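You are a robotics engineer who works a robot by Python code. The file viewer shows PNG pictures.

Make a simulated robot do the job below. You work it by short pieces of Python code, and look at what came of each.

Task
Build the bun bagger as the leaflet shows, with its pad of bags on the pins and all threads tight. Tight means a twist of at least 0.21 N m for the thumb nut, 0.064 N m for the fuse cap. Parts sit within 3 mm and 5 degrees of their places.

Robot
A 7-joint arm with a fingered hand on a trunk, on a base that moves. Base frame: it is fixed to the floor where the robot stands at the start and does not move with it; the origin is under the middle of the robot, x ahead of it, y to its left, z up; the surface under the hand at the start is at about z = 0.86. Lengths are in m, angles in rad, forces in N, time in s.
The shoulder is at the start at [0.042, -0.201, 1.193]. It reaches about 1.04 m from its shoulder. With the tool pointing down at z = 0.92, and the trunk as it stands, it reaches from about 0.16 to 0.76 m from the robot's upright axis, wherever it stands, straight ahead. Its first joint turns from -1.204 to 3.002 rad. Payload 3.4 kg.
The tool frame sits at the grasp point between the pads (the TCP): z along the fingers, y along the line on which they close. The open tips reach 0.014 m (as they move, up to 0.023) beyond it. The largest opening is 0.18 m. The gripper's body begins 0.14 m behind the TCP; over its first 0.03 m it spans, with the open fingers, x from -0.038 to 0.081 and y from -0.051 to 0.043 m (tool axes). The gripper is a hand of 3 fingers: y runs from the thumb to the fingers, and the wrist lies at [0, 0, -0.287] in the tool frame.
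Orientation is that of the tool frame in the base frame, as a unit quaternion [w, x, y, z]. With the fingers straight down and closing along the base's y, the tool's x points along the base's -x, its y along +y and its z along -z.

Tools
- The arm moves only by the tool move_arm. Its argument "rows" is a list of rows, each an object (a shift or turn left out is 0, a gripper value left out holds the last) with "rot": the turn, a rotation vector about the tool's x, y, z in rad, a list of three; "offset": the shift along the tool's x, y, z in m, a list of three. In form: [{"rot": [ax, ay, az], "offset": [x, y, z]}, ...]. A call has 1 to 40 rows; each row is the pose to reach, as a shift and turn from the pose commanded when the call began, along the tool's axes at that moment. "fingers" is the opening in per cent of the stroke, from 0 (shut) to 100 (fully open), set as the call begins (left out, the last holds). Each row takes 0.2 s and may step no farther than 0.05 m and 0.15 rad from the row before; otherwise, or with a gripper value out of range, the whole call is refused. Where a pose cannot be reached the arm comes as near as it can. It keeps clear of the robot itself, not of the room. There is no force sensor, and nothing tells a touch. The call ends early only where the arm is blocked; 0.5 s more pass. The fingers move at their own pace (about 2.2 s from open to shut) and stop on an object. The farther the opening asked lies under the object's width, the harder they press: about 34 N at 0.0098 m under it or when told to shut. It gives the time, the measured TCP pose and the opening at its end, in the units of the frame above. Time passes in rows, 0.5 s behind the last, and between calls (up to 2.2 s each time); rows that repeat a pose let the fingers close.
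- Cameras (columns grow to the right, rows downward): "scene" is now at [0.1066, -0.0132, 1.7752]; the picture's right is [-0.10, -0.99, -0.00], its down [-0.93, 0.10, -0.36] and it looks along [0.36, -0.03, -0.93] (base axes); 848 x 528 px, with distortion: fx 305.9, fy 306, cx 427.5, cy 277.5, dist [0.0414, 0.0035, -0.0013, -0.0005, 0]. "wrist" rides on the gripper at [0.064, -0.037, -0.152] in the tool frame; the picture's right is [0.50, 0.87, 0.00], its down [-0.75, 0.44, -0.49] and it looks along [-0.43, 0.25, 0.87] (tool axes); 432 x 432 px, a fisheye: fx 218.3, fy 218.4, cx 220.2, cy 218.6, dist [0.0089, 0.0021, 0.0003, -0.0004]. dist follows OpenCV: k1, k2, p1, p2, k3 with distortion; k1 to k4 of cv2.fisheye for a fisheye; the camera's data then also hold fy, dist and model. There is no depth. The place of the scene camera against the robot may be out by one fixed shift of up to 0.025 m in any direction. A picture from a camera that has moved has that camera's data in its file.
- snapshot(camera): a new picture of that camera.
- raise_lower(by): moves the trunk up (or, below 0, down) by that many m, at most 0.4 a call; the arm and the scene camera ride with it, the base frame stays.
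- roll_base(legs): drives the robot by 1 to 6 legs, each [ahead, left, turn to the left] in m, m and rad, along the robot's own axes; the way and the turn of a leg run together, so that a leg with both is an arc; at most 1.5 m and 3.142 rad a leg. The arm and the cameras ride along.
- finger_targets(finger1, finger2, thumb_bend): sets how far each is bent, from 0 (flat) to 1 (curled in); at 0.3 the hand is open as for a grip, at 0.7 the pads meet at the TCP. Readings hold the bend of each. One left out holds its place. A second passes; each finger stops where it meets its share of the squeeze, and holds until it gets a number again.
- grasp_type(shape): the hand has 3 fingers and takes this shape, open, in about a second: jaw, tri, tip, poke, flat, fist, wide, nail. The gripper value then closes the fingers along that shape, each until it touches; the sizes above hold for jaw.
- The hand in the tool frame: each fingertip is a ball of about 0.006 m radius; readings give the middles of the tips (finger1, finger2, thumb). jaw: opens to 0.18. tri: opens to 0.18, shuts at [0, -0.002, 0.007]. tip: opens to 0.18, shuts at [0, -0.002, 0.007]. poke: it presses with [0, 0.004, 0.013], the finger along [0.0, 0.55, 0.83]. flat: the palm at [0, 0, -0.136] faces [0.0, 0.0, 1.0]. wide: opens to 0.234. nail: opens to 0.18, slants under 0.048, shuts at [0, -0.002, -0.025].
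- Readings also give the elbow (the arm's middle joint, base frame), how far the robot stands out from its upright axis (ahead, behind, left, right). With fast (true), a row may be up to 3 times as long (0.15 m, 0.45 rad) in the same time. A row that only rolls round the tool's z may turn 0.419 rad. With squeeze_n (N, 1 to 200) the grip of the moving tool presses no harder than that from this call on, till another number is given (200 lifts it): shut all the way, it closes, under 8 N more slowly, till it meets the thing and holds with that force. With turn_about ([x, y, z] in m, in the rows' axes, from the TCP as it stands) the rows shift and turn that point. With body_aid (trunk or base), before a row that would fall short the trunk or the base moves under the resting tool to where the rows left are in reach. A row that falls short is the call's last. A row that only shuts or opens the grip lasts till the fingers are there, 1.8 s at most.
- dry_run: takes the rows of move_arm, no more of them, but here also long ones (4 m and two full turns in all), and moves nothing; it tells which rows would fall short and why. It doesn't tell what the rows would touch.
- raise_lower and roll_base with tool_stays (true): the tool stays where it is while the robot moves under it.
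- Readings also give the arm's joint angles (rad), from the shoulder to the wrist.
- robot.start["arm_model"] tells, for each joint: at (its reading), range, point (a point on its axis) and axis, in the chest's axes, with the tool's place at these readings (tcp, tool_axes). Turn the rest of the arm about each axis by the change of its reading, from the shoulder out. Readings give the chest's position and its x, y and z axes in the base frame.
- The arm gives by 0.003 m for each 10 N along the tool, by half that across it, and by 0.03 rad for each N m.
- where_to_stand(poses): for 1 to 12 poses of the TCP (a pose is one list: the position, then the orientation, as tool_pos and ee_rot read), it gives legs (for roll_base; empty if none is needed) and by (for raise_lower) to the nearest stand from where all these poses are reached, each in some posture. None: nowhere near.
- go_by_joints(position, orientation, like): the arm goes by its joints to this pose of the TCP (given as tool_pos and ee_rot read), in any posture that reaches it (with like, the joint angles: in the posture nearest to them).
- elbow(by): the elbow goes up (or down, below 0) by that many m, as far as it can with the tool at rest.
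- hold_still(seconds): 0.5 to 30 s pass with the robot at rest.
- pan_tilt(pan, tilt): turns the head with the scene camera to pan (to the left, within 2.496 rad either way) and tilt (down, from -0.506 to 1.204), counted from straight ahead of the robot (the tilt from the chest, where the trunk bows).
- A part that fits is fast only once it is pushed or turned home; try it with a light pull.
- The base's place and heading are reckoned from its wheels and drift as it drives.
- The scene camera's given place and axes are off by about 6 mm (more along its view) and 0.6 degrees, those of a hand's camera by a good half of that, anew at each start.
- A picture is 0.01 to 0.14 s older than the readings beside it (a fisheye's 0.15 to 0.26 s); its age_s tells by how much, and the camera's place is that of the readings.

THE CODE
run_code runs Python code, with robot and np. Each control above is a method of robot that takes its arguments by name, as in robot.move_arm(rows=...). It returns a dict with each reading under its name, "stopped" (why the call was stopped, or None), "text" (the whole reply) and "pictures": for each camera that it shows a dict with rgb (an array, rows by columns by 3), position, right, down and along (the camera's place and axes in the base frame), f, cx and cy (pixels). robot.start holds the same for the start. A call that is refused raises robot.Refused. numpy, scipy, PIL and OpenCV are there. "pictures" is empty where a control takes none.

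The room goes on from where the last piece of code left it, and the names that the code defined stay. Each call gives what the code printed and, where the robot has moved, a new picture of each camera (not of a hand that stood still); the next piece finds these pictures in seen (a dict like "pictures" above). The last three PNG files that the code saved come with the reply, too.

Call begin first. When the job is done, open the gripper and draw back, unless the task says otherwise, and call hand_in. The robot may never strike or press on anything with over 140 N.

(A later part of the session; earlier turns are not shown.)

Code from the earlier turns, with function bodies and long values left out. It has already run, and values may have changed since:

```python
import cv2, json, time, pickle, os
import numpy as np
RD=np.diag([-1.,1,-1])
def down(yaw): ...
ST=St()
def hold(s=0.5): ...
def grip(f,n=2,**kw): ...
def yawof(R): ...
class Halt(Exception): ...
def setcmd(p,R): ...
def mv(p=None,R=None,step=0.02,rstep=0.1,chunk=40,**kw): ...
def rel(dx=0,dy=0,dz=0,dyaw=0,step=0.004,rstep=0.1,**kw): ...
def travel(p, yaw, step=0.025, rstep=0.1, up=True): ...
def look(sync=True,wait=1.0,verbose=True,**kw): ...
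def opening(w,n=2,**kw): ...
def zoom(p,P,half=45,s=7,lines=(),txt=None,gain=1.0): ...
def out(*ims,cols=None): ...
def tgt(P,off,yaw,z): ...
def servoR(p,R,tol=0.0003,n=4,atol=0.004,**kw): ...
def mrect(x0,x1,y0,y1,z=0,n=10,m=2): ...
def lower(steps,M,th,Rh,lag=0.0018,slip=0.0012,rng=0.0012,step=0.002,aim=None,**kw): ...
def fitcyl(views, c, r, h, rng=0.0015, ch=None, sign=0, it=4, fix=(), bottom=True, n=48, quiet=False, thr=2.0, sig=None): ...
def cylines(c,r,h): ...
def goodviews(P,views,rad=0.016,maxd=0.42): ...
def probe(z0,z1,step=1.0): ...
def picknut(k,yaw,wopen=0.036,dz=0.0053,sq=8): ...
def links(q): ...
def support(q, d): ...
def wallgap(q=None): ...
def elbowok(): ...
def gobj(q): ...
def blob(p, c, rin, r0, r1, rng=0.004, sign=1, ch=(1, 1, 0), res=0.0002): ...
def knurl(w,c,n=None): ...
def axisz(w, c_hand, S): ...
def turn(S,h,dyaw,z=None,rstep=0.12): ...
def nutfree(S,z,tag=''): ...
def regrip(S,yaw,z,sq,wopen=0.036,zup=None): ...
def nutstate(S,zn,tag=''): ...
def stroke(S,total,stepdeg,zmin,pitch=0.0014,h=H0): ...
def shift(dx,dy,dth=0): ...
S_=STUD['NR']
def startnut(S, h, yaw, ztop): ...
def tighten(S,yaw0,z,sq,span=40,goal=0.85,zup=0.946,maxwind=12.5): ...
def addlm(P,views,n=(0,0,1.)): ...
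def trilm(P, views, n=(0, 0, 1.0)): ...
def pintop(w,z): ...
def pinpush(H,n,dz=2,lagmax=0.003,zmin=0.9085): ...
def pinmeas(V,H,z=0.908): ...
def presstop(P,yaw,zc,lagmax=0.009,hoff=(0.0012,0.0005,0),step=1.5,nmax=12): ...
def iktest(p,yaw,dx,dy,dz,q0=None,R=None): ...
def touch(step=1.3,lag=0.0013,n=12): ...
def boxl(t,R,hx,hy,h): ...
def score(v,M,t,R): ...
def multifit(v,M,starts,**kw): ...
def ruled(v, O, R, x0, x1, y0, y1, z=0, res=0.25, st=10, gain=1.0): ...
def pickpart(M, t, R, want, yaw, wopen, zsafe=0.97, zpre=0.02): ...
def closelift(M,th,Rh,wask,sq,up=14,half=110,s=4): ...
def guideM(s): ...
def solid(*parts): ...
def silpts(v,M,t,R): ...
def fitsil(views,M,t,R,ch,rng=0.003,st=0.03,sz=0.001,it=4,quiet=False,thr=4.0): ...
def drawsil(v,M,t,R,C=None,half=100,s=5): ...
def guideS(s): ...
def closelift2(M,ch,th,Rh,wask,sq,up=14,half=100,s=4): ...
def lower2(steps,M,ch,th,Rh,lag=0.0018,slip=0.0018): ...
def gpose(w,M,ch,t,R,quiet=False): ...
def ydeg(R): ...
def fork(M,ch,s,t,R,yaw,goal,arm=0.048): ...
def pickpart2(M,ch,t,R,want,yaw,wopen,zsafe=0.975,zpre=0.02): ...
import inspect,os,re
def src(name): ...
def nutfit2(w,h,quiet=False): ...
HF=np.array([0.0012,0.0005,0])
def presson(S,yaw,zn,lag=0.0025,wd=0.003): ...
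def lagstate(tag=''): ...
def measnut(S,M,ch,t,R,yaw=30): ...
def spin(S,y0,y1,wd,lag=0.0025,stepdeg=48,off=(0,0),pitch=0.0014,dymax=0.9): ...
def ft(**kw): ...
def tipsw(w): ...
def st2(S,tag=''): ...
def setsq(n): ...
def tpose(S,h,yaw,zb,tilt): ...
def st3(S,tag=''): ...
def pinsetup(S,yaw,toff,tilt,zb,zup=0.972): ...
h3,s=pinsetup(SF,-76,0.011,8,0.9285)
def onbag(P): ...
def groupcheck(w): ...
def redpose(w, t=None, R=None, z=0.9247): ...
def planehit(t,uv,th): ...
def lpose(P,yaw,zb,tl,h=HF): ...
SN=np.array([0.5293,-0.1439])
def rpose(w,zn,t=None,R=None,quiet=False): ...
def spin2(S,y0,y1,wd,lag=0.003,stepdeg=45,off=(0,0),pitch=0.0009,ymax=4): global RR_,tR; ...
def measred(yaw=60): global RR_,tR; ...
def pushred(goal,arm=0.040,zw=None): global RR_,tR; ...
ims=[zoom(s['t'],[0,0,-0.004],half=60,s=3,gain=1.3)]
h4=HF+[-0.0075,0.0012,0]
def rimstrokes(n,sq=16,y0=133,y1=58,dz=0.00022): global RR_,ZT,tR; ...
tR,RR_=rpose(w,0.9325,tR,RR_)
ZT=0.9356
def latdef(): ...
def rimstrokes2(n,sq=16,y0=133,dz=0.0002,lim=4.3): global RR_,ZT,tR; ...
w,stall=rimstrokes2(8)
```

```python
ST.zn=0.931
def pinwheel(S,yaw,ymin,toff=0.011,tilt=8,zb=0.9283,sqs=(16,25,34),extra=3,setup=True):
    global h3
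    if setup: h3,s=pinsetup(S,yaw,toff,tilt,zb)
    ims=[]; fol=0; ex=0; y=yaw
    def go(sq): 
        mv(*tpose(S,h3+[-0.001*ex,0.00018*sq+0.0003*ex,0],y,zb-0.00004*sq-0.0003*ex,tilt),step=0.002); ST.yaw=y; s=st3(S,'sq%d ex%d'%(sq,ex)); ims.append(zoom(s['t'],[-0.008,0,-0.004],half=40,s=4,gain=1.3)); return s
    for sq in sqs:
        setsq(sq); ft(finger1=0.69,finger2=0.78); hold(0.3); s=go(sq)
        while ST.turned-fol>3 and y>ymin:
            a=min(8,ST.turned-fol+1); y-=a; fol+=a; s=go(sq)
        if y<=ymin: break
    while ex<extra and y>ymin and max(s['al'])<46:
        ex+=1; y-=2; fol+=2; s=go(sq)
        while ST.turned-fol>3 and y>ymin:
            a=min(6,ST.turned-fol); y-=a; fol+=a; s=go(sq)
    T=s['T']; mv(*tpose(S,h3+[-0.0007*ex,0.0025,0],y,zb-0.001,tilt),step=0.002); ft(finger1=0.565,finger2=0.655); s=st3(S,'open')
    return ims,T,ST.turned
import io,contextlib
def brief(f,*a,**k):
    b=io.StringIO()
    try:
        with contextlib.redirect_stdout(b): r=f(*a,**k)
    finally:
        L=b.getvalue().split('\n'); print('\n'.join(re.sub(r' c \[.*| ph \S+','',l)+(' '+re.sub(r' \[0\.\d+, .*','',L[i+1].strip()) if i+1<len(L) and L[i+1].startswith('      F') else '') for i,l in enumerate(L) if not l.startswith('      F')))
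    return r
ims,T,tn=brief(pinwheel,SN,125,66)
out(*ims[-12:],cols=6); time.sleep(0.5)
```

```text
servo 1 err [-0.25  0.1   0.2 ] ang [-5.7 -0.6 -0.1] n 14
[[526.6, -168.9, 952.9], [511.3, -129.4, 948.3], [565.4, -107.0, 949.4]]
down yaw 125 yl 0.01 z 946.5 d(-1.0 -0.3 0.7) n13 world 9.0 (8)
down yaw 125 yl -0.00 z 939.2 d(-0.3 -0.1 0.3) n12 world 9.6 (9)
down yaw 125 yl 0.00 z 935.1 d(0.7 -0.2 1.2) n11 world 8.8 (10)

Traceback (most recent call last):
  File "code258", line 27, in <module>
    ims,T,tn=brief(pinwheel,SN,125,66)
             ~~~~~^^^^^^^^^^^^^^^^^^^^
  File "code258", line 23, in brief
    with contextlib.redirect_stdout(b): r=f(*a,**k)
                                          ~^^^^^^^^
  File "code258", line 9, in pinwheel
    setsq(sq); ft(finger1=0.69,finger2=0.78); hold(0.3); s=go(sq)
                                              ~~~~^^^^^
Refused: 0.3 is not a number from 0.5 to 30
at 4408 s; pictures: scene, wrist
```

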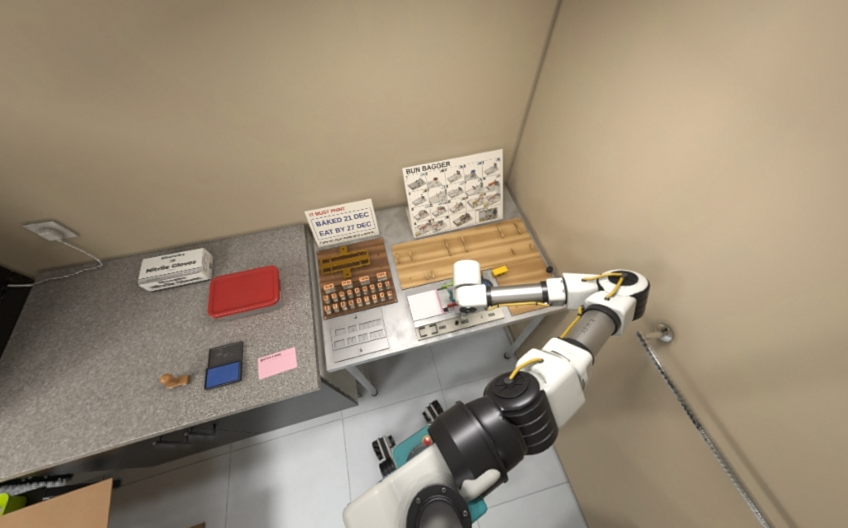

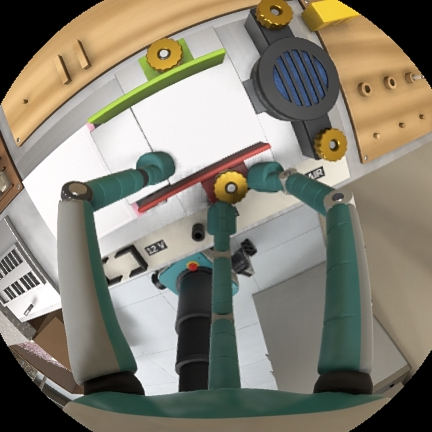

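```python
_hold=hold
def hold(t=1.0): return _hold(max(0.5,t))
ST.d0=np.array([0.0,-0.2,0.6])
ims,T,tn=brief(pinwheel,SN,125,66,setup=False)
out(*ims[-12:],cols=6); time.sleep(0.5)
```

```text
sq16 ex0 yaw 125 yl -0.05 z 934.3 d(-2.7 -1.4 1.1) n11 world 9.3 (8) F [ 3. 14.] T 0.14 turned -0.5 ballz [927.8 928.7] alpha [21. 22.]
sq25 ex0 yaw 125 yl -0.10 z 933.4 d(-4.6 -1.9 0.5) n12 world 9.3 (8) F [ 6. 22.] T 0.24 turned -0.5 ballz [926.6 929.1] alpha [27. 23.]
sq34 ex0 yaw 125 yl -0.13 z 932.9 d(-6.6 -2.9 0.4) n12 world 8.2 (9) F [ 8. 33.] T 0.37 turned 0.6 ballz [925.5 929.2] alpha [31. 26.]
sq34 ex1 yaw 123 yl -0.07 z 932.5 d(-6.7 -3.2 0.4) n12 world 7.6 (10) F [ 5. 35.] T 0.40 turned 1.2 ballz [925.2 928.4] alpha [33. 23.]
sq34 ex2 yaw 121 yl 0.02 z 932.1 d(-6.7 -3.4 0.4) n13 world 6.8 (9) F [ 4. 35.] T 0.43 turned 1.9 ballz [924.8 928.7] alpha [34. 21.]
sq34 ex3 yaw 119 yl 0.04 z 931.7 d(-6.8 -3.5 0.6) n14 world 4.0 (11) F [ 2. 36.] T 0.47 turned 4.8 ballz [925.2 930. ] alpha [32. 22.]
open yaw 119 yl 0.27 z 933.5 d(-0.3 -0.4 0.9) n13 world 2.1 (11) F [-0.  2.] T 0.02 turned 6.7 ballz [931.  925.4] alpha [ 9. 17.]
at 4424 s; pictures: scene, wrist, o181.png
```

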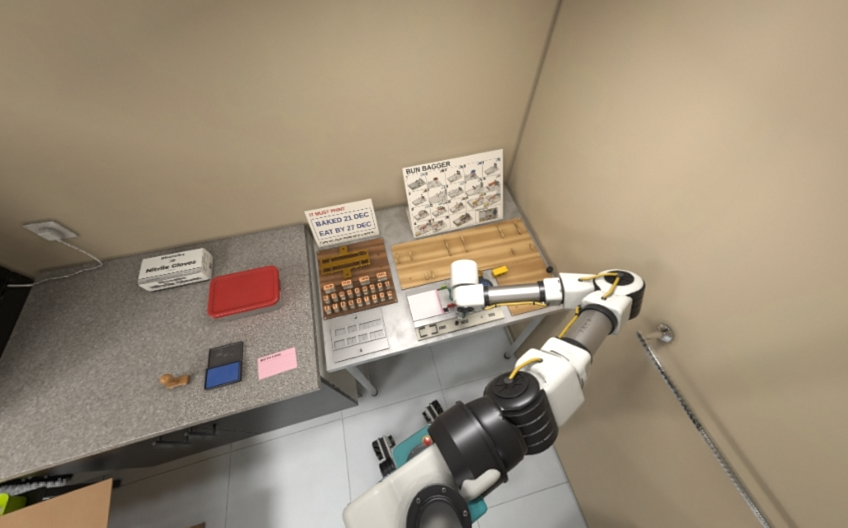

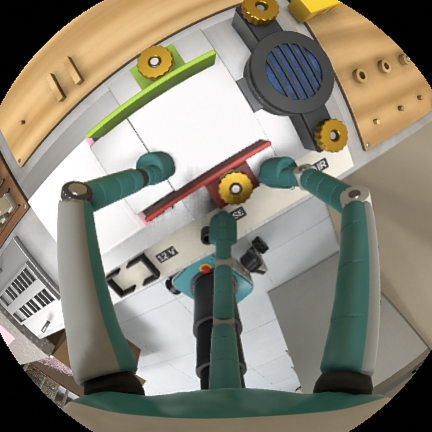

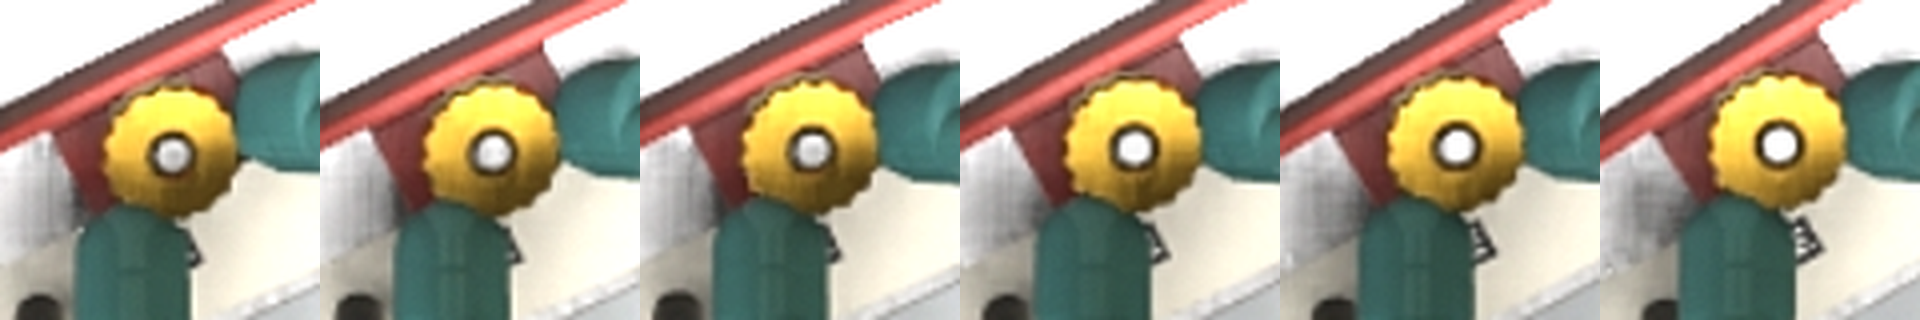

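```python
def grip3(S,yaw,u=0.007,z=0.9342,sq=34,zup=0.968):
    w=look(verbose=False); mv([ST.cp_[0],ST.cp_[1],max(zup,ST.cp_[2])],step=0.005); mv([S[0],S[1],zup],down(ST.yaw),step=0.01); opening(0.035,n=1,squeeze_n=10); turn(S,HF,yaw-ST.yaw,rstep=0.145)
    hu=HF+[0,u+0.002,0]; w=servoR(tgt(S,hu,yaw,0.957),down(yaw),tol=0.0004,n=3,atol=0.03)
    for zz in (0.947,0.940,z):
        mv(tgt(S,hu,yaw,zz),yaw,step=0.003); s=st2(S,'down')
        if np.abs(s['d']).max()>2.5: raise Halt('lag')
    ST.d0=s['d'].copy(); ST.wp=(s['ph']+s['y'])%22.5; ST.turned=0; ST.dy0=s['dy']
    grip(0,n=1,squeeze_n=10); hu=HF+[0,u,0]; mv(tgt(S,hu,yaw,z),yaw,step=0.002); s=st4(S,'sq10'); grip(0,n=1,squeeze_n=sq); hold(1.5); s=st4(S,'sq%d'%sq); return hu,s
def st4(S,tag=''):
    b=io.StringIO()
    with contextlib.redirect_stdout(b): s=st2(S,tag)
    wp=(s['ph']+s['y'])%22.5; dp=(wp-ST.wp+15)%22.5-15
    if s['amp']>2.5: ST.wp=wp; ST.turned-=dp
    L=[]
    for i,th in ((0,150),(1,30),(2,270)):
        p=RD@ST.tips[i]; c_,s_=np.cos(np.radians(th)),np.sin(np.radians(th)); L.append('%.0f/%.1f/%.0f'%((p[0]*c_+p[1]*s_)*1000,(-p[0]*s_+p[1]*c_)*1000,-p[2]*1000))
    print(tag,'yaw %.0f yl %.2f z %.1f'%(ST.yaw,s['dy'],s['w']['tp'][2]*1000),'d',(s['d']-ST.d0).round(1),'n',s['w']['nl'],'turned %.1f (%.0f)'%(ST.turned,s['amp']),'r/lat/z',' '.join(L)); return s
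hu,s=grip3(SN,-90); ims=[zoom(s['t'],[0,0.005,-0.004],half=48,s=4,gain=1.4)]
for k in range(5):
    turn(SN,hu,-4); s=st4(SN); ims.append(zoom(s['t'],[0,0.005,-0.004],half=48,s=4,gain=1.4))
    if s['dy']>1.0 or ST.w<0.012: break
tR,RR_=rpose(s['w'],0.9306,tR,RR_)
out(*ims,cols=3); time.sleep(0.5)
```

```text
servo 2 err [ 0.    0.08 -0.03] ang [-3.8 -4.4  4.2] n 18
down yaw -90 yl -0.22 z 947.4 d(-0.2 0.2 0.4) n17 ph 1.7 world 1.5 (5) c [2.1 9.9] tips [[19.3, 12.2], [-21.4, 11.8], [-0.2, -24.8]]
down yaw -90 yl -0.28 z 940.1 d(0.5 0.4 0.1) n16 ph 2.4 world 2.1 (6) c [2.2 9. ] tips [[19.3, 12.2], [-21.4, 11.8], [-0.2, -24.8]]
down yaw -90 yl -0.26 z 934.0 d(0.7 -0.1 -0.2) n16 ph 1.0 world 0.8 (7) c [1.5 8.7] tips [[19.3, 12.2], [-21.4, 11.8], [-0.2, -24.8]]
sq10 yaw -90 yl -0.22 z 933.5 d [-2.1  0.1 -0.5] n 18 turned 0.7 (6) r/lat/z 19/2.1/8 20/-0.6/8 8/-0.3/6
sq34 yaw -90 yl -0.20 z 934.7 d [-4.9  0.2  0.7] n 17 turned 0.7 (2) r/lat/z 3/8.0/6 2/-7.5/6 12/0.3/7
 yaw -94 yl 0.30 z 933.8 d [-4.3 -0.2 -0.2] n 17 turned -2.4 (3) r/lat/z -0/8.5/4 -1/-8.9/4 7/-0.6/6
sil [ 528.47 -143.41  917.88] yaw 0.52 lean [-0.17  0.02] n 43 med 0.18 sd [0.22 0.2  0.14] [0.17 0.16 0.33]
at 4452 s; pictures: scene, wrist, o182.png
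```

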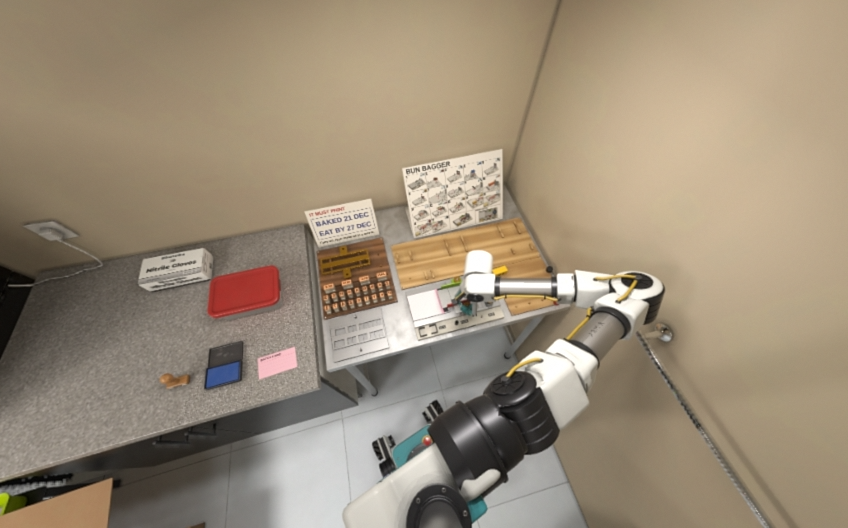

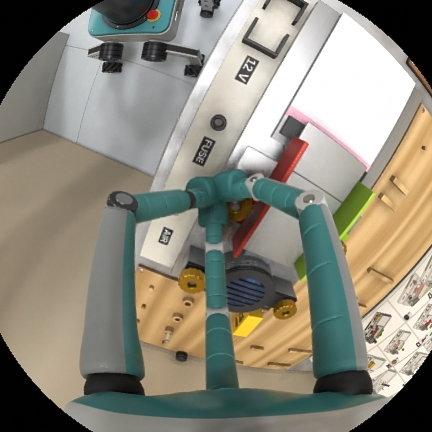

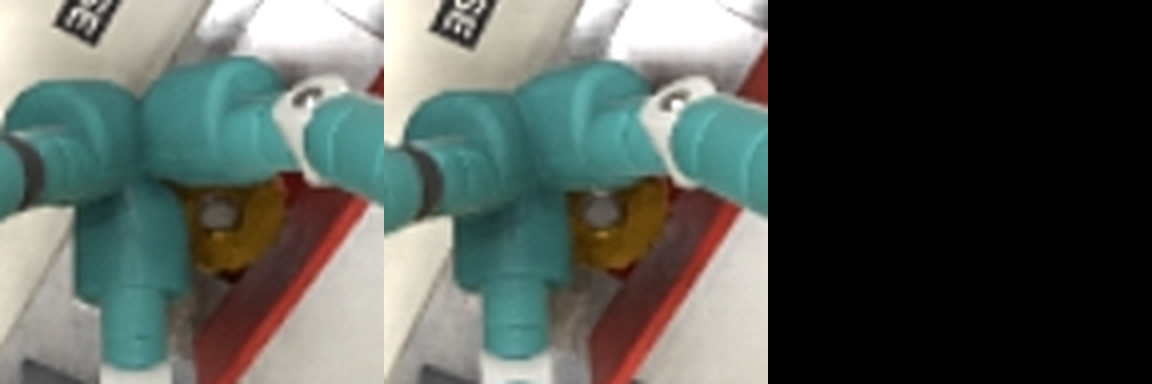

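```python
setsq(8); opening(0.035,n=1); hold(0.8); s=st4(SN,'open')
def grip3(S,yaw,u=0.004,z=0.9342,sq=20,zup=0.962):
    w=look(verbose=False); mv([ST.cp_[0],ST.cp_[1],max(zup,ST.cp_[2])],step=0.005); mv([S[0],S[1],zup],down(ST.yaw),step=0.01); opening(0.035,n=1,squeeze_n=8); turn(S,HF,yaw-ST.yaw,rstep=0.145)
    hu=HF+[0,0.008,0]; w=servoR(tgt(S,hu,yaw,0.957),down(yaw),tol=0.0004,n=3,atol=0.03)
    for zz in (0.945,z):
        mv(tgt(S,hu,yaw,zz),yaw,step=0.003); s=st2(S,'down')
        if np.abs(s['d']).max()>2.5: raise Halt('lag')
    ST.d0=s['d'].copy(); ST.wp=(s['ph']+s['y'])%22.5; ST.turned=0; ST.dy0=s['dy']
    opening(0.029,n=1); mv(tgt(S,HF+[0,0.0055,0],yaw,z),yaw,step=0.002)
    ft(finger1=0.74,finger2=0.74,thumb_bend=0.76); hu=HF+[0,u,0]; mv(tgt(S,hu,yaw,z),yaw,step=0.002); s=st4(S,'sq8')
    for q in ([14,sq] if sq>14 else [sq]):
        setsq(q); ft(finger1=0.72,finger2=0.72,thumb_bend=0.78); hold(0.6); s=st4(S,'sq%d'%q)
        if np.abs(s['d']-ST.d0)[:2].max()>2.5: break
    return hu,s
hu,s=grip3(SN,-88,u=0.003); ims=[zoom(s['t'],[0,0.003,-0.004],half=48,s=5,gain=1.4)]
out(*ims,cols=1); time.sleep(0.5)
```

```text
open yaw -94 yl 0.72 z 935.1 d [-1.2  1.6  1.1] n 15 turned 7.3 (6) r/lat/z 23/0.8/7 24/-0.1/7 24/-0.2/8
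servo 3 err [ 0.2  -0.4   0.33] ang [-1.1 -6.2 13.1] n 17
down yaw -88 yl -0.28 z 944.7 d(0.1 0.4 -0.3) n16 ph -9.8 world 14.4 (5) c [2.1 8.4] tips [[20.4, 12.3], [-20.6, 11.8], [0.2, -24.3]]
down yaw -88 yl -0.29 z 935.3 d(-0.6 -0.5 1.1) n16 ph -10.6 world 13.6 (6) c [1.2 9.2] tips [[20.4, 12.3], [-20.6, 11.8], [0.2, -24.3]]
sq8 yaw -88 yl -0.22 z 934.7 d [-1.1 -0.3 -0.6] n 16 turned -1.6 (5) r/lat/z 21/0.6/7 19/-2.4/7 13/-0.1/6
sq14 yaw -88 yl -0.21 z 935.0 d [-1.5 -0.3 -0.3] n 16 turned -2.0 (4) r/lat/z 20/1.2/8 19/-1.8/7 12/0.7/6
sq20 yaw -88 yl -0.22 z 935.1 d [-1.6 -0.2 -0.2] n 16 turned -1.3 (3) r/lat/z 19/0.8/8 19/-0.9/8 12/0.7/6
at 4479 s; pictures: scene, wrist, o183.png
```

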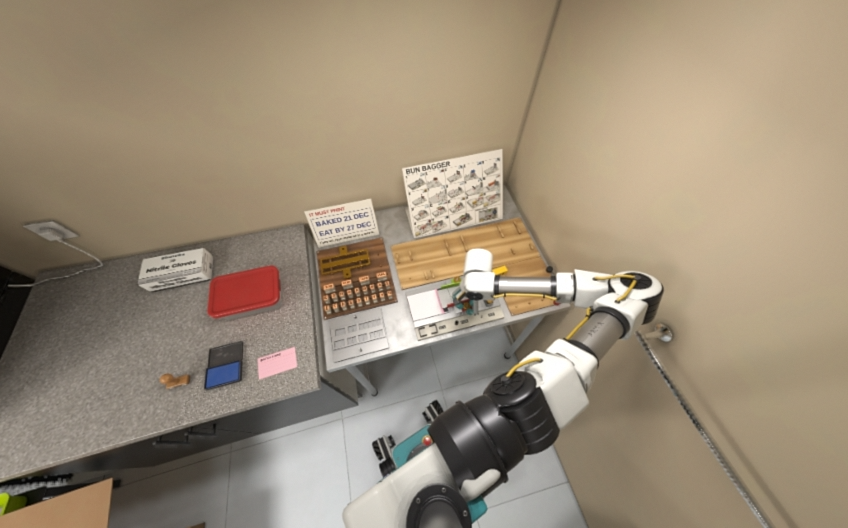

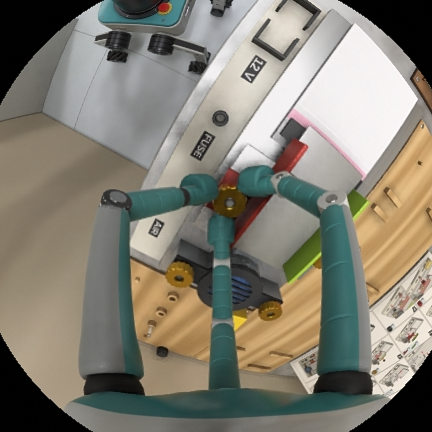

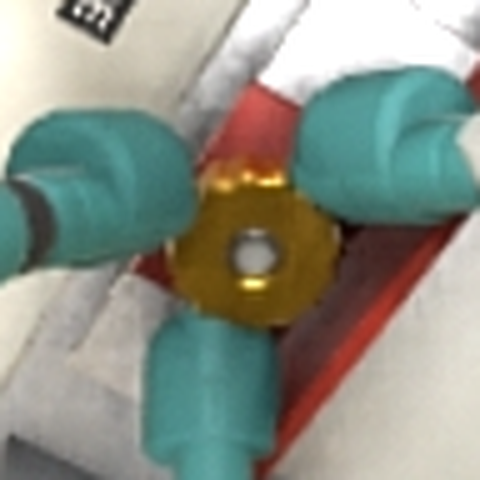

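```python
hu=HF+[0,0.0025,0]; ims=[]
for k in range(8):
    turn(SN,hu,-3); s=st4(SN); ims.append(zoom(s['t'],[0,0.003,-0.004],half=48,s=4,gain=1.4))
    if s['dy']>1.0 or np.linalg.norm(ST.tips[:2,:2],axis=1).min()<0.012: break
tR,RR_=rpose(s['w'],0.9306,tR,RR_)
out(*ims,cols=4); time.sleep(0.5)
```

```text
yaw -91 yl -0.05 z 935.0 d [-2.1 -0.4 -0.3] n 16 turned -2.1 (3) r/lat/z 19/2.6/8 19/-0.6/8 12/0.7/6
 yaw -94 yl 0.20 z 935.1 d [-2.  -0.8 -0.2] n 16 turned -1.2 (5) r/lat/z 19/2.7/8 19/-0.6/8 12/0.7/6
 yaw -97 yl 0.34 z 935.3 d [-2.1 -0.1 -0.1] n 15 turned -1.0 (6) r/lat/z 18/3.1/7 20/-0.3/9 12/0.7/6
 yaw -100 yl 0.34 z 935.1 d [-2.2  0.3 -0.2] n 16 turned -0.4 (7) r/lat/z 17/5.2/8 20/0.7/9 12/0.7/6
 yaw -103 yl 0.34 z 935.4 d [-2.2  0.3  0.1] n 14 turned 1.1 (6) r/lat/z 17/6.7/8 20/0.9/9 11/0.4/6
 yaw -106 yl 0.33 z 935.0 d [-3.   0.2 -0.3] n 13 turned 1.0 (4) r/lat/z 16/7.5/8 20/2.0/9 11/0.4/6
 yaw -109 yl 0.26 z 934.9 d [-2.8  0.8 -0.5] n 13 turned -1.7 (3) r/lat/z 14/9.6/8 20/3.0/9 11/0.4/6
 yaw -112 yl 0.39 z 935.0 d [-3.   0.9 -0.3] n 12 turned -1.7 (2) r/lat/z 14/8.4/7 20/3.0/9 11/0.4/6
sil [ 528.33 -143.28  918.25] yaw 0.22 lean [-0.12  0.03] n 50 med 0.27 sd [0.22 0.19 0.13] [0.12 0.17 0.33]
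at 4490 s; pictures: scene, wrist, o184.png
```

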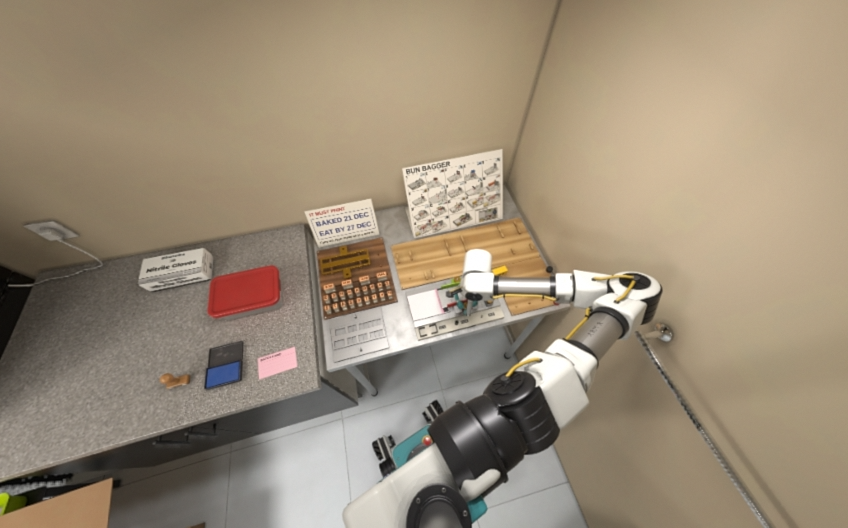

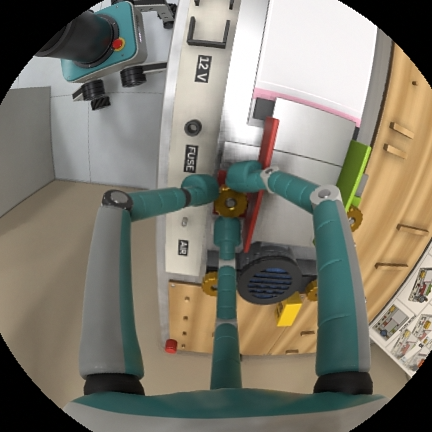

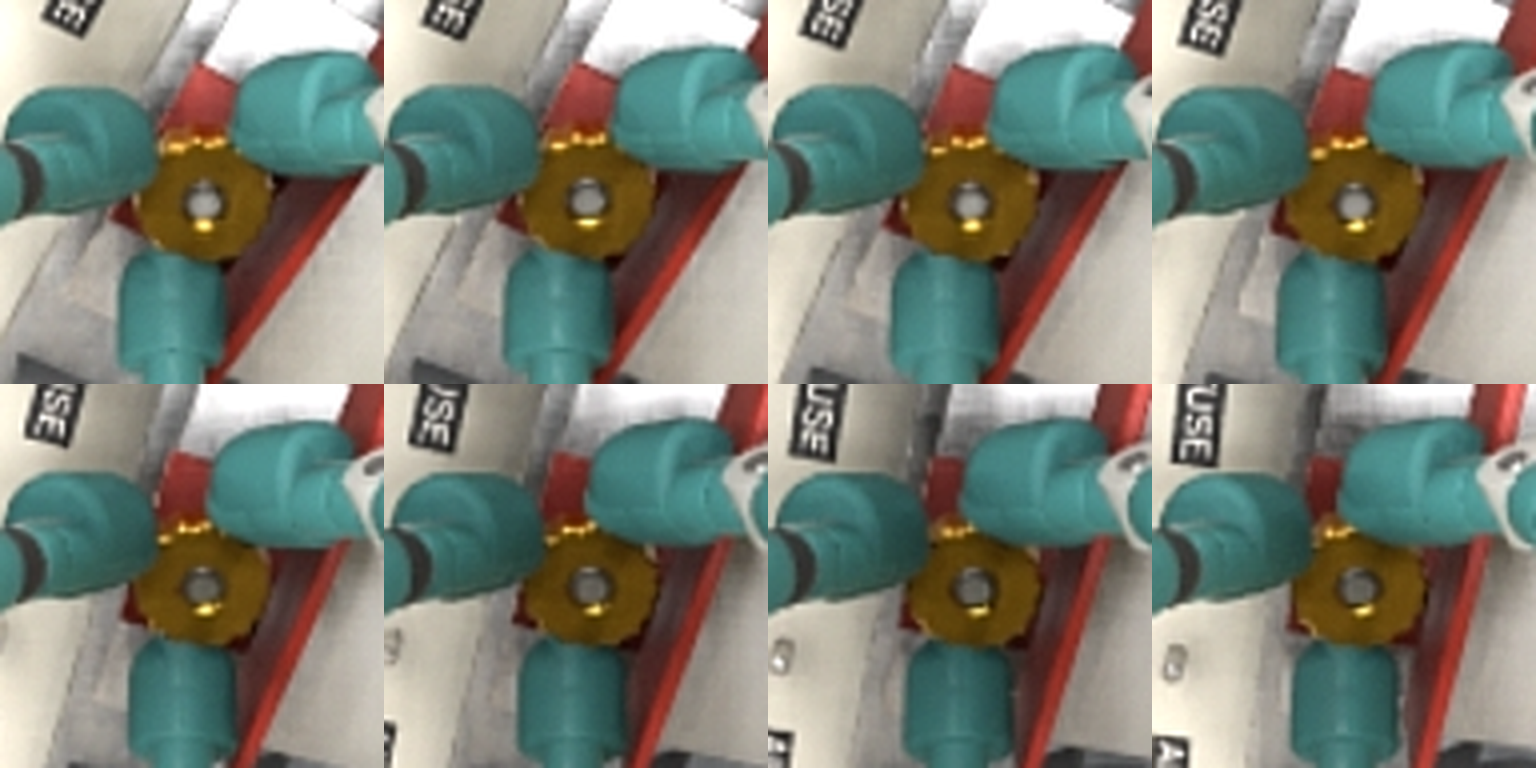

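```python
turn(SN,hu,20); setsq(8); opening(0.034,n=1); mv(tgt(SN,HF+[0,0.007,0],ST.yaw,0.935),step=0.002); hold(0.5)
def bendr(r): return 0.7-(r-6.3)/225
HP=HF+[-0.0089,-0.0051,0]
def pinchsetup(S,yaw,z=0.9345,zup=0.965,r2=40):
    w=look(verbose=False); mv([ST.cp_[0],ST.cp_[1],max(zup,ST.cp_[2])],step=0.005); mv([S[0],S[1],zup],down(ST.yaw),step=0.01); opening(0.04,n=1,squeeze_n=8); turn(S,HF,yaw+6-ST.yaw,rstep=0.145); turn(S,HP,-6)
    ft(finger1=bendr(27),finger2=bendr(r2),thumb_bend=bendr(27)); hold(0.5)
    w=servoR(tgt(S,HP,yaw,z+0.023),down(yaw),tol=0.0004,n=3,atol=0.03); print((tipsw(w)*1000).round(1).tolist())
    for zz in (z+0.011,z):
        mv(tgt(S,HP,yaw,zz),yaw,step=0.003); s=st2(S,'down')
        if np.abs(s['d']).max()>2.5: raise Halt('lag')
    ST.d0=s['d'].copy(); ST.wp=(s['ph']+s['y'])%22.5; ST.turned=0; ST.dy0=s['dy']; return s
s=pinchsetup(SN,-14); ims=[zoom(s['t'],[-0.008,-0.004,-0.004],half=44,s=4,gain=1.4)]
for sq in (10,16,22):
    setsq(sq); ft(thumb_bend=bendr(20.5-sq*0.07)); ft(finger1=0.70); hold(0.5); s=st4(SN,'sq%d'%sq); ims.append(zoom(s['t'],[-0.008,-0.004,-0.004],half=44,s=4,gain=1.4))
    if ST.turned>4 or np.abs(s['d']-ST.d0).max()>2.5: break
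out(*ims,cols=4); time.sleep(0.5)
```

```text
servo 2 err [-0.    0.05 -0.22] ang [-0.2 -7.   1.3] n 16
[[517.2, -121.4, 949.9], [575.9, -130.7, 949.7], [530.7, -169.1, 950.0]]
down yaw -14 yl -0.11 z 944.7 d(-0.0 0.2 -0.8) n15 ph 10.5 world 18.9 (8) c [-7.7 -5. ] tips [[24.9, 14.3], [-34.3, 19.6], [0.2, -28.7]]
down yaw -14 yl -0.16 z 934.3 d(0.4 -0.0 -0.2) n13 ph 10.9 world 19.2 (9) c [-8.1 -5. ] tips [[24.9, 14.3], [-34.3, 19.6], [0.2, -28.7]]
sq10 yaw -14 yl -0.12 z 934.4 d [-0.2 -0.5  0.1] n 16 turned 0.5 (7) r/lat/z 22/-0.2/10 40/-0.2/8 19/0.2/8
sq16 yaw -14 yl -0.13 z 934.1 d [-0.6  0.1 -0.2] n 15 turned 0.4 (8) r/lat/z 19/-2.2/10 40/-0.2/8 21/0.0/8
sq22 yaw -14 yl -0.04 z 934.5 d [-0.8  0.2  0.1] n 16 turned 0.9 (8) r/lat/z 20/-1.9/10 40/-0.2/8 21/0.2/8
at 4524 s; pictures: scene, wrist, o185.png
```

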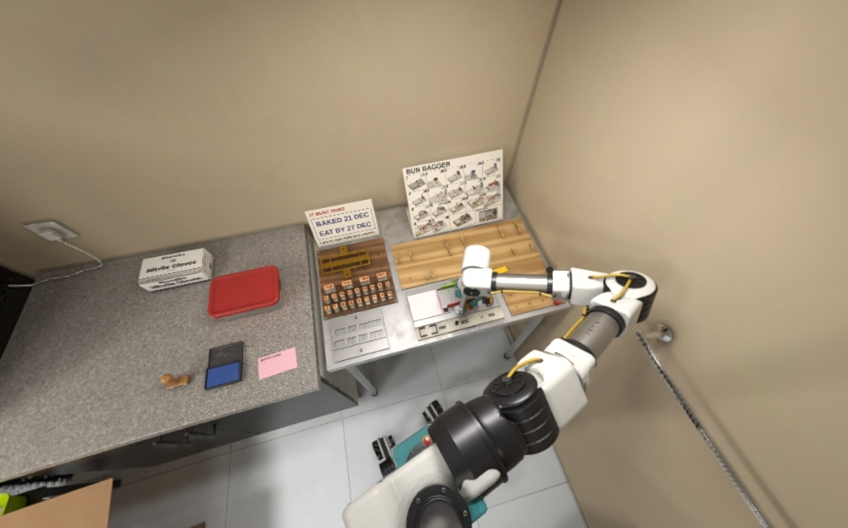

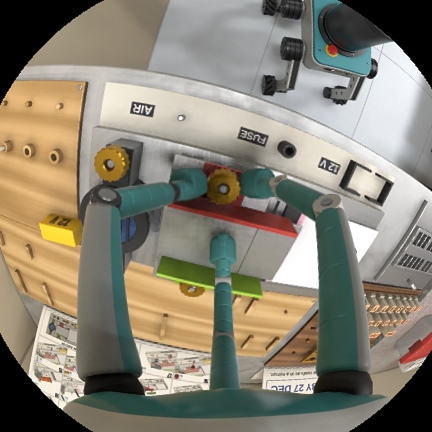

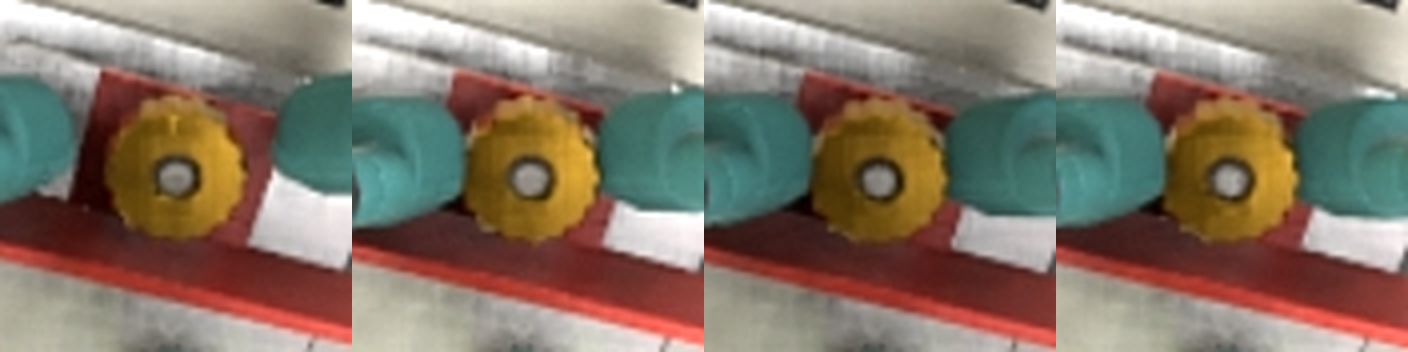

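```python
ims=[]
def step(a,tag=''):
    global s
    if a: turn(S_,HP,-a)
    s=st4(S_,tag); ims.append(zoom(s['t'],[-0.008,-0.004,-0.004],half=40,s=4,gain=1.4)); return s
S_=SN
for k in range(3): step(3)
for sq in (28,34):
    setsq(sq); ft(thumb_bend=bendr(20.5-sq*0.07)); ft(finger1=0.71); hold(0.5); step(0,'sq%d'%sq)
    for k in range(2): step(3)
    if ST.turned>12 or np.abs(s['d']-ST.d0).max()>3.5: break
out(*ims,cols=5); time.sleep(0.5)
```

```text
yaw -17 yl 0.12 z 934.6 d [-0.6  0.4  0.2] n 14 turned 2.0 (7) r/lat/z 19/-0.4/11 40/-0.2/8 21/0.2/8
 yaw -20 yl 0.03 z 934.6 d [-0.8  0.5  0.2] n 16 turned 2.7 (8) r/lat/z 19/-0.4/11 40/-0.2/8 21/0.2/8
 yaw -23 yl 0.20 z 934.7 d [-0.8  0.5  0.3] n 15 turned 4.6 (7) r/lat/z 19/-0.4/11 40/-0.2/8 21/0.2/8
sq28 yaw -23 yl 0.16 z 934.3 d [-1.5  1.  -0. ] n 15 turned 9.6 (7) r/lat/z 17/-2.8/10 40/-0.2/8 21/-0.5/7
 yaw -26 yl 0.06 z 934.5 d [-0.8  1.   0.1] n 17 turned 10.9 (7) r/lat/z 17/-2.5/10 40/-0.2/8 21/-0.5/7
 yaw -29 yl 0.11 z 934.4 d [-1.   0.9  0. ] n 17 turned 13.6 (7) r/lat/z 17/-2.5/10 40/-0.2/8 22/0.2/8
at 4535 s; pictures: scene, wrist, o186.png
```

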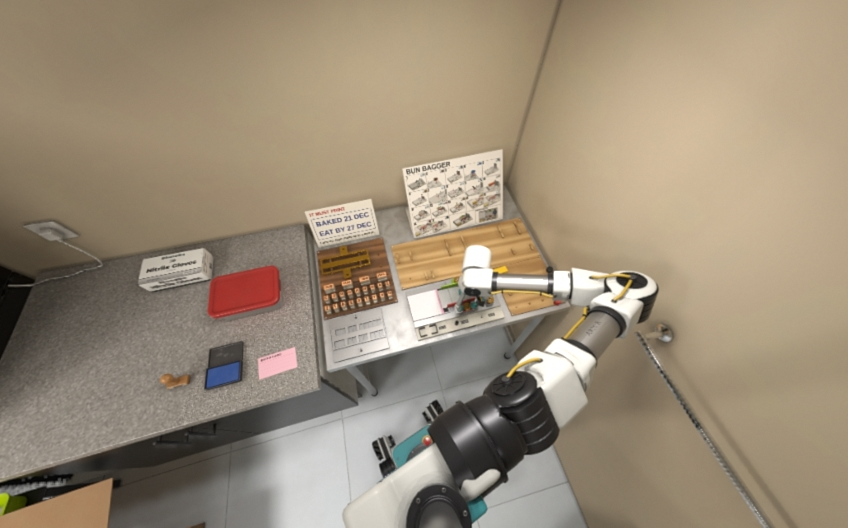

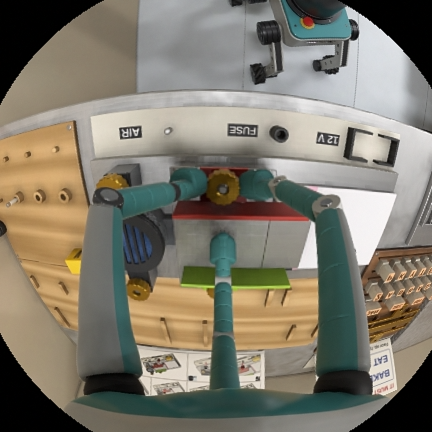

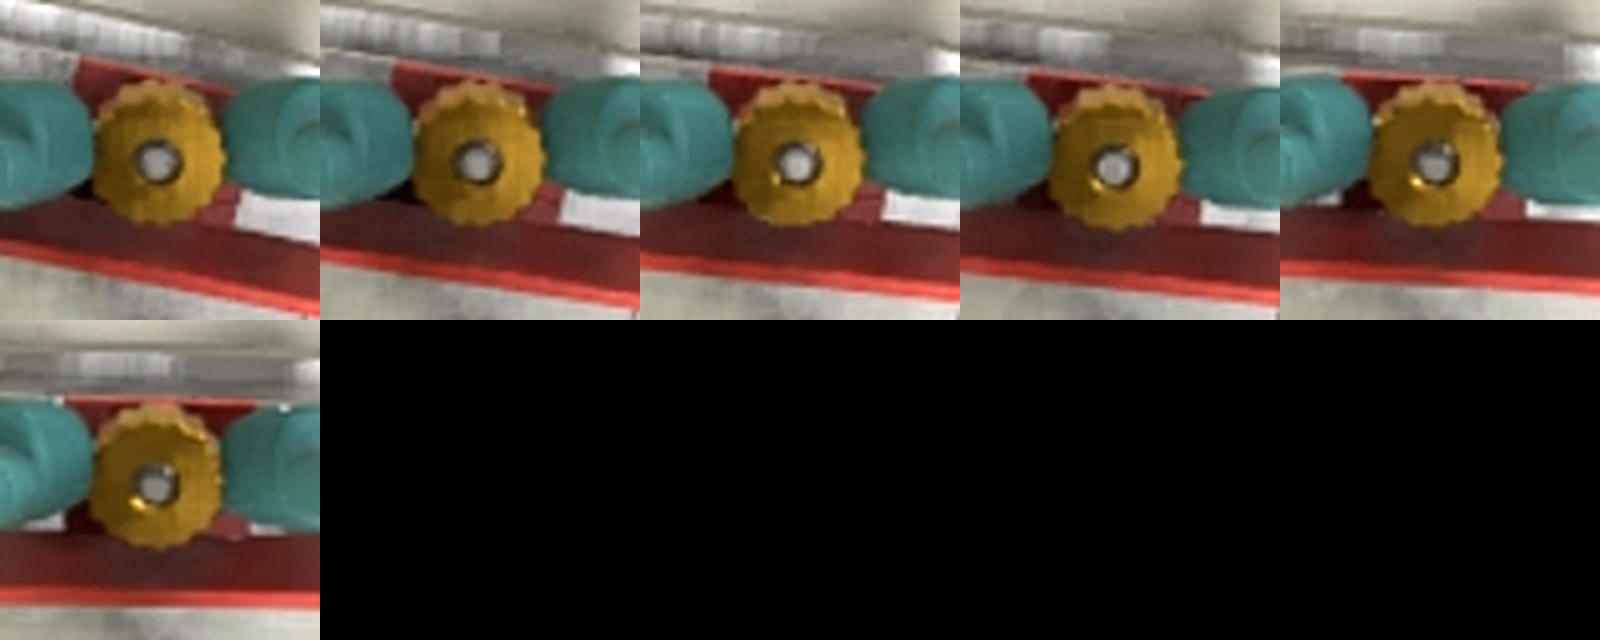

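```python
ims=[]
step(3)
setsq(34); ft(thumb_bend=bendr(20.5-34*0.07)); ft(finger1=0.71); hold(0.5); step(0,'sq34')
for k in range(6):
    step(3)
    if np.abs(s['d']-ST.d0).max()>3.5 or ST.w<0.012: break
tR,RR_=rpose(s['w'],0.9306,tR,RR_)
out(*ims,cols=4); time.sleep(0.5)
```

```text
yaw -32 yl 0.04 z 934.4 d [-0.7  1.5  0. ] n 22 turned 16.6 (6) r/lat/z 17/-1.8/10 40/-0.2/8 21/-0.2/7
sq34 yaw -32 yl -0.02 z 934.3 d [-1.1  0.7 -0.1] n 21 turned 17.9 (5) r/lat/z 17/-2.5/10 40/-0.2/8 20/0.1/8
 yaw -35 yl 0.09 z 934.2 d [-0.8  0.5 -0.2] n 21 turned 17.6 (7) r/lat/z 18/-2.0/9 40/-0.2/8 20/0.1/8
 yaw -38 yl -0.01 z 934.1 d [-0.7  0.4 -0.2] n 21 turned 19.7 (7) r/lat/z 18/-2.0/9 40/-0.2/8 20/0.1/8
 yaw -41 yl -0.09 z 934.0 d [-0.6  0.7 -0.4] n 20 turned 23.8 (8) r/lat/z 17/-1.8/9 40/-0.2/8 22/0.0/8
 yaw -44 yl -0.26 z 933.9 d [-0.   0.7 -0.5] n 19 turned 24.0 (8) r/lat/z 19/-0.9/9 40/-0.2/8 21/0.3/7
 yaw -47 yl 0.23 z 934.4 d [0.3 0.7 0. ] n 17 turned 24.8 (7) r/lat/z 19/-0.9/9 40/-0.2/8 21/0.3/7
 yaw -50 yl 0.05 z 933.7 d [-0.1  1.  -0.6] n 14 turned 28.3 (7) r/lat/z 19/-0.0/9 40/-0.2/8 20/0.6/7
sil [ 528.34 -143.24  918.36] yaw 0.07 lean [ 0.   -0.02] n 46 med 0.24 sd [0.23 0.21 0.18] [0.16 0.16 0.31]
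at 4550 s; pictures: scene, wrist, o187.png
```

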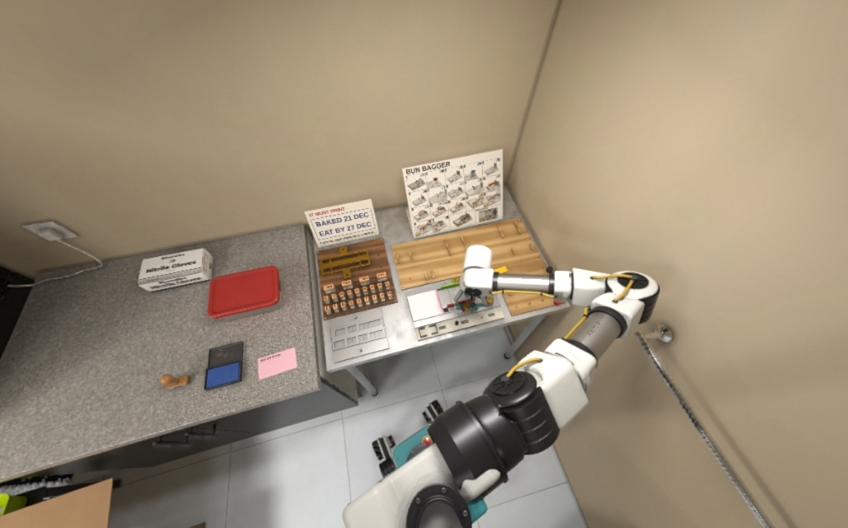

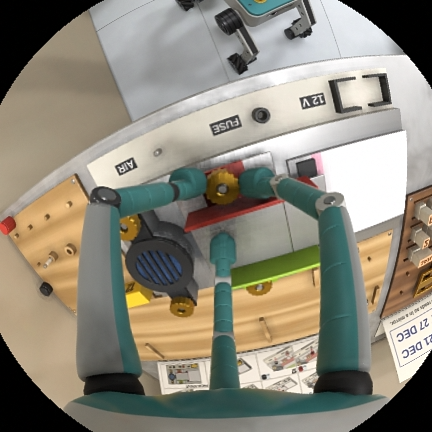

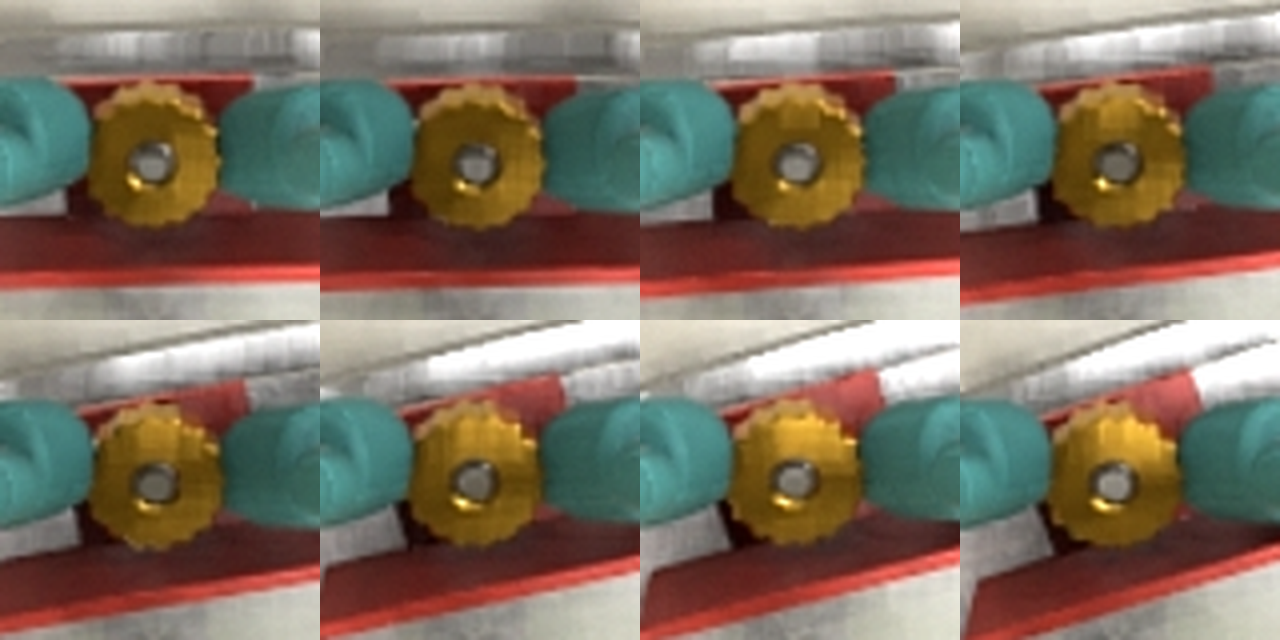

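```python
ft(finger1=bendr(27)); ft(thumb_bend=bendr(27)); s=st4(SN,'open'); TOT={'red':6.7+ST.turned}
w=look(verbose=False); mv([ST.cp_[0],ST.cp_[1],0.968],step=0.005); opening(0.012,n=1,squeeze_n=20); travel([SN[0]-0.0235,SN[1]+0.056,0.968],4); ft(thumb_bend=0.48); hold(0.5); travel([SN[0]-0.0235,SN[1]+0.056,0.968],0)
w=servoR([SN[0]-0.0245,SN[1]+0.0555,0.957],down(0),tol=0.0005,n=2,atol=0.03); print((tipsw(w)*1000).round(1).tolist())
mv([ST.cp_[0],ST.cp_[1],0.9335],step=0.003); log=[]
for k in range(15):
    w=look(sync=False,verbose=False,wait=0.7); d=(w['tp']-ST.cp_)*1000; dy=(yawof(w['tR'])-yawof(ST.cR_)+180)%360-180
    print('x %.1f'%(ST.cp_[0]*1000),d.round(1),'yl %.2f'%dy,'q7 %.4f'%ST.q[6],(ST.tips[2]*1000).round(1),w['nl'])
    if d[0]<-2.6 or abs(dy)>2: break
    rel(dx=1.0,step=0.001)
out(zoom(w,[SN[0],SN[1],0.93],half=50,s=6,gain=1.3)); time.sleep(0.4)
rel(dx=-8,step=0.002); w=look(sync=False,verbose=False); print('off',((w['tp']-ST.cp_)*1000).round(1),(yawof(w['tR'])-yawof(ST.cR_)+180)%360-180)
```

```text
open yaw -50 yl -0.12 z 934.3 d [-0.2  1.4 -0.1] n 14 turned 27.6 (8) r/lat/z 28/-0.2/8 40/-0.2/8 29/-0.2/7
servo 2 err [-0.52 -0.23 -0.48] ang [-2.5  0.8 -1.1] n 14
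[[495.7, -82.2, 950.5], [515.3, -82.5, 949.9], [505.1, -144.4, 950.3]]
x 505.3 [ 0.5 -0.4 -0. ] yl -0.06 q7 -0.3040 [  0.3 -56.3   7. ] 10
x 506.3 [ 0.3 -0.5 -0.4] yl -0.06 q7 -0.3050 [  0.3 -56.3   7. ] 9
x 507.3 [ 0.7 -0.4 -0.9] yl 0.07 q7 -0.3090 [  0.3 -56.3   7. ] 11
x 508.3 [-0.5 -0.5 -1. ] yl 0.05 q7 -0.3090 [  0.3 -56.3   7. ] 11
x 509.3 [-0.1 -0.4 -1.1] yl -0.06 q7 -0.3090 [  0.3 -56.3   7. ] 12
x 510.3 [-0.2 -0.5 -1.1] yl -0.25 q7 -0.3090 [ -0.6 -55.8   6. ] 12
x 511.3 [-0.2  0.3 -1.1] yl -0.22 q7 -0.3120 [  0.8 -60.7   7. ] 12
x 512.3 [-1.  -1.  -1.1] yl -0.45 q7 -0.3110 [  0.2 -51.2   8.8] 14
x 513.3 [-2.  -0.9 -1.1] yl -0.47 q7 -0.3090 [  0.2 -51.2   8.8] 14
x 514.3 [-2.7 -0.9 -1.3] yl -0.64 q7 -0.3090 [  0.2 -51.2   8.8] 14
off [ 0.1 -0.2 -1.7] 0.032057140833614994
at 4583 s; pictures: scene, wrist, o188.png
```

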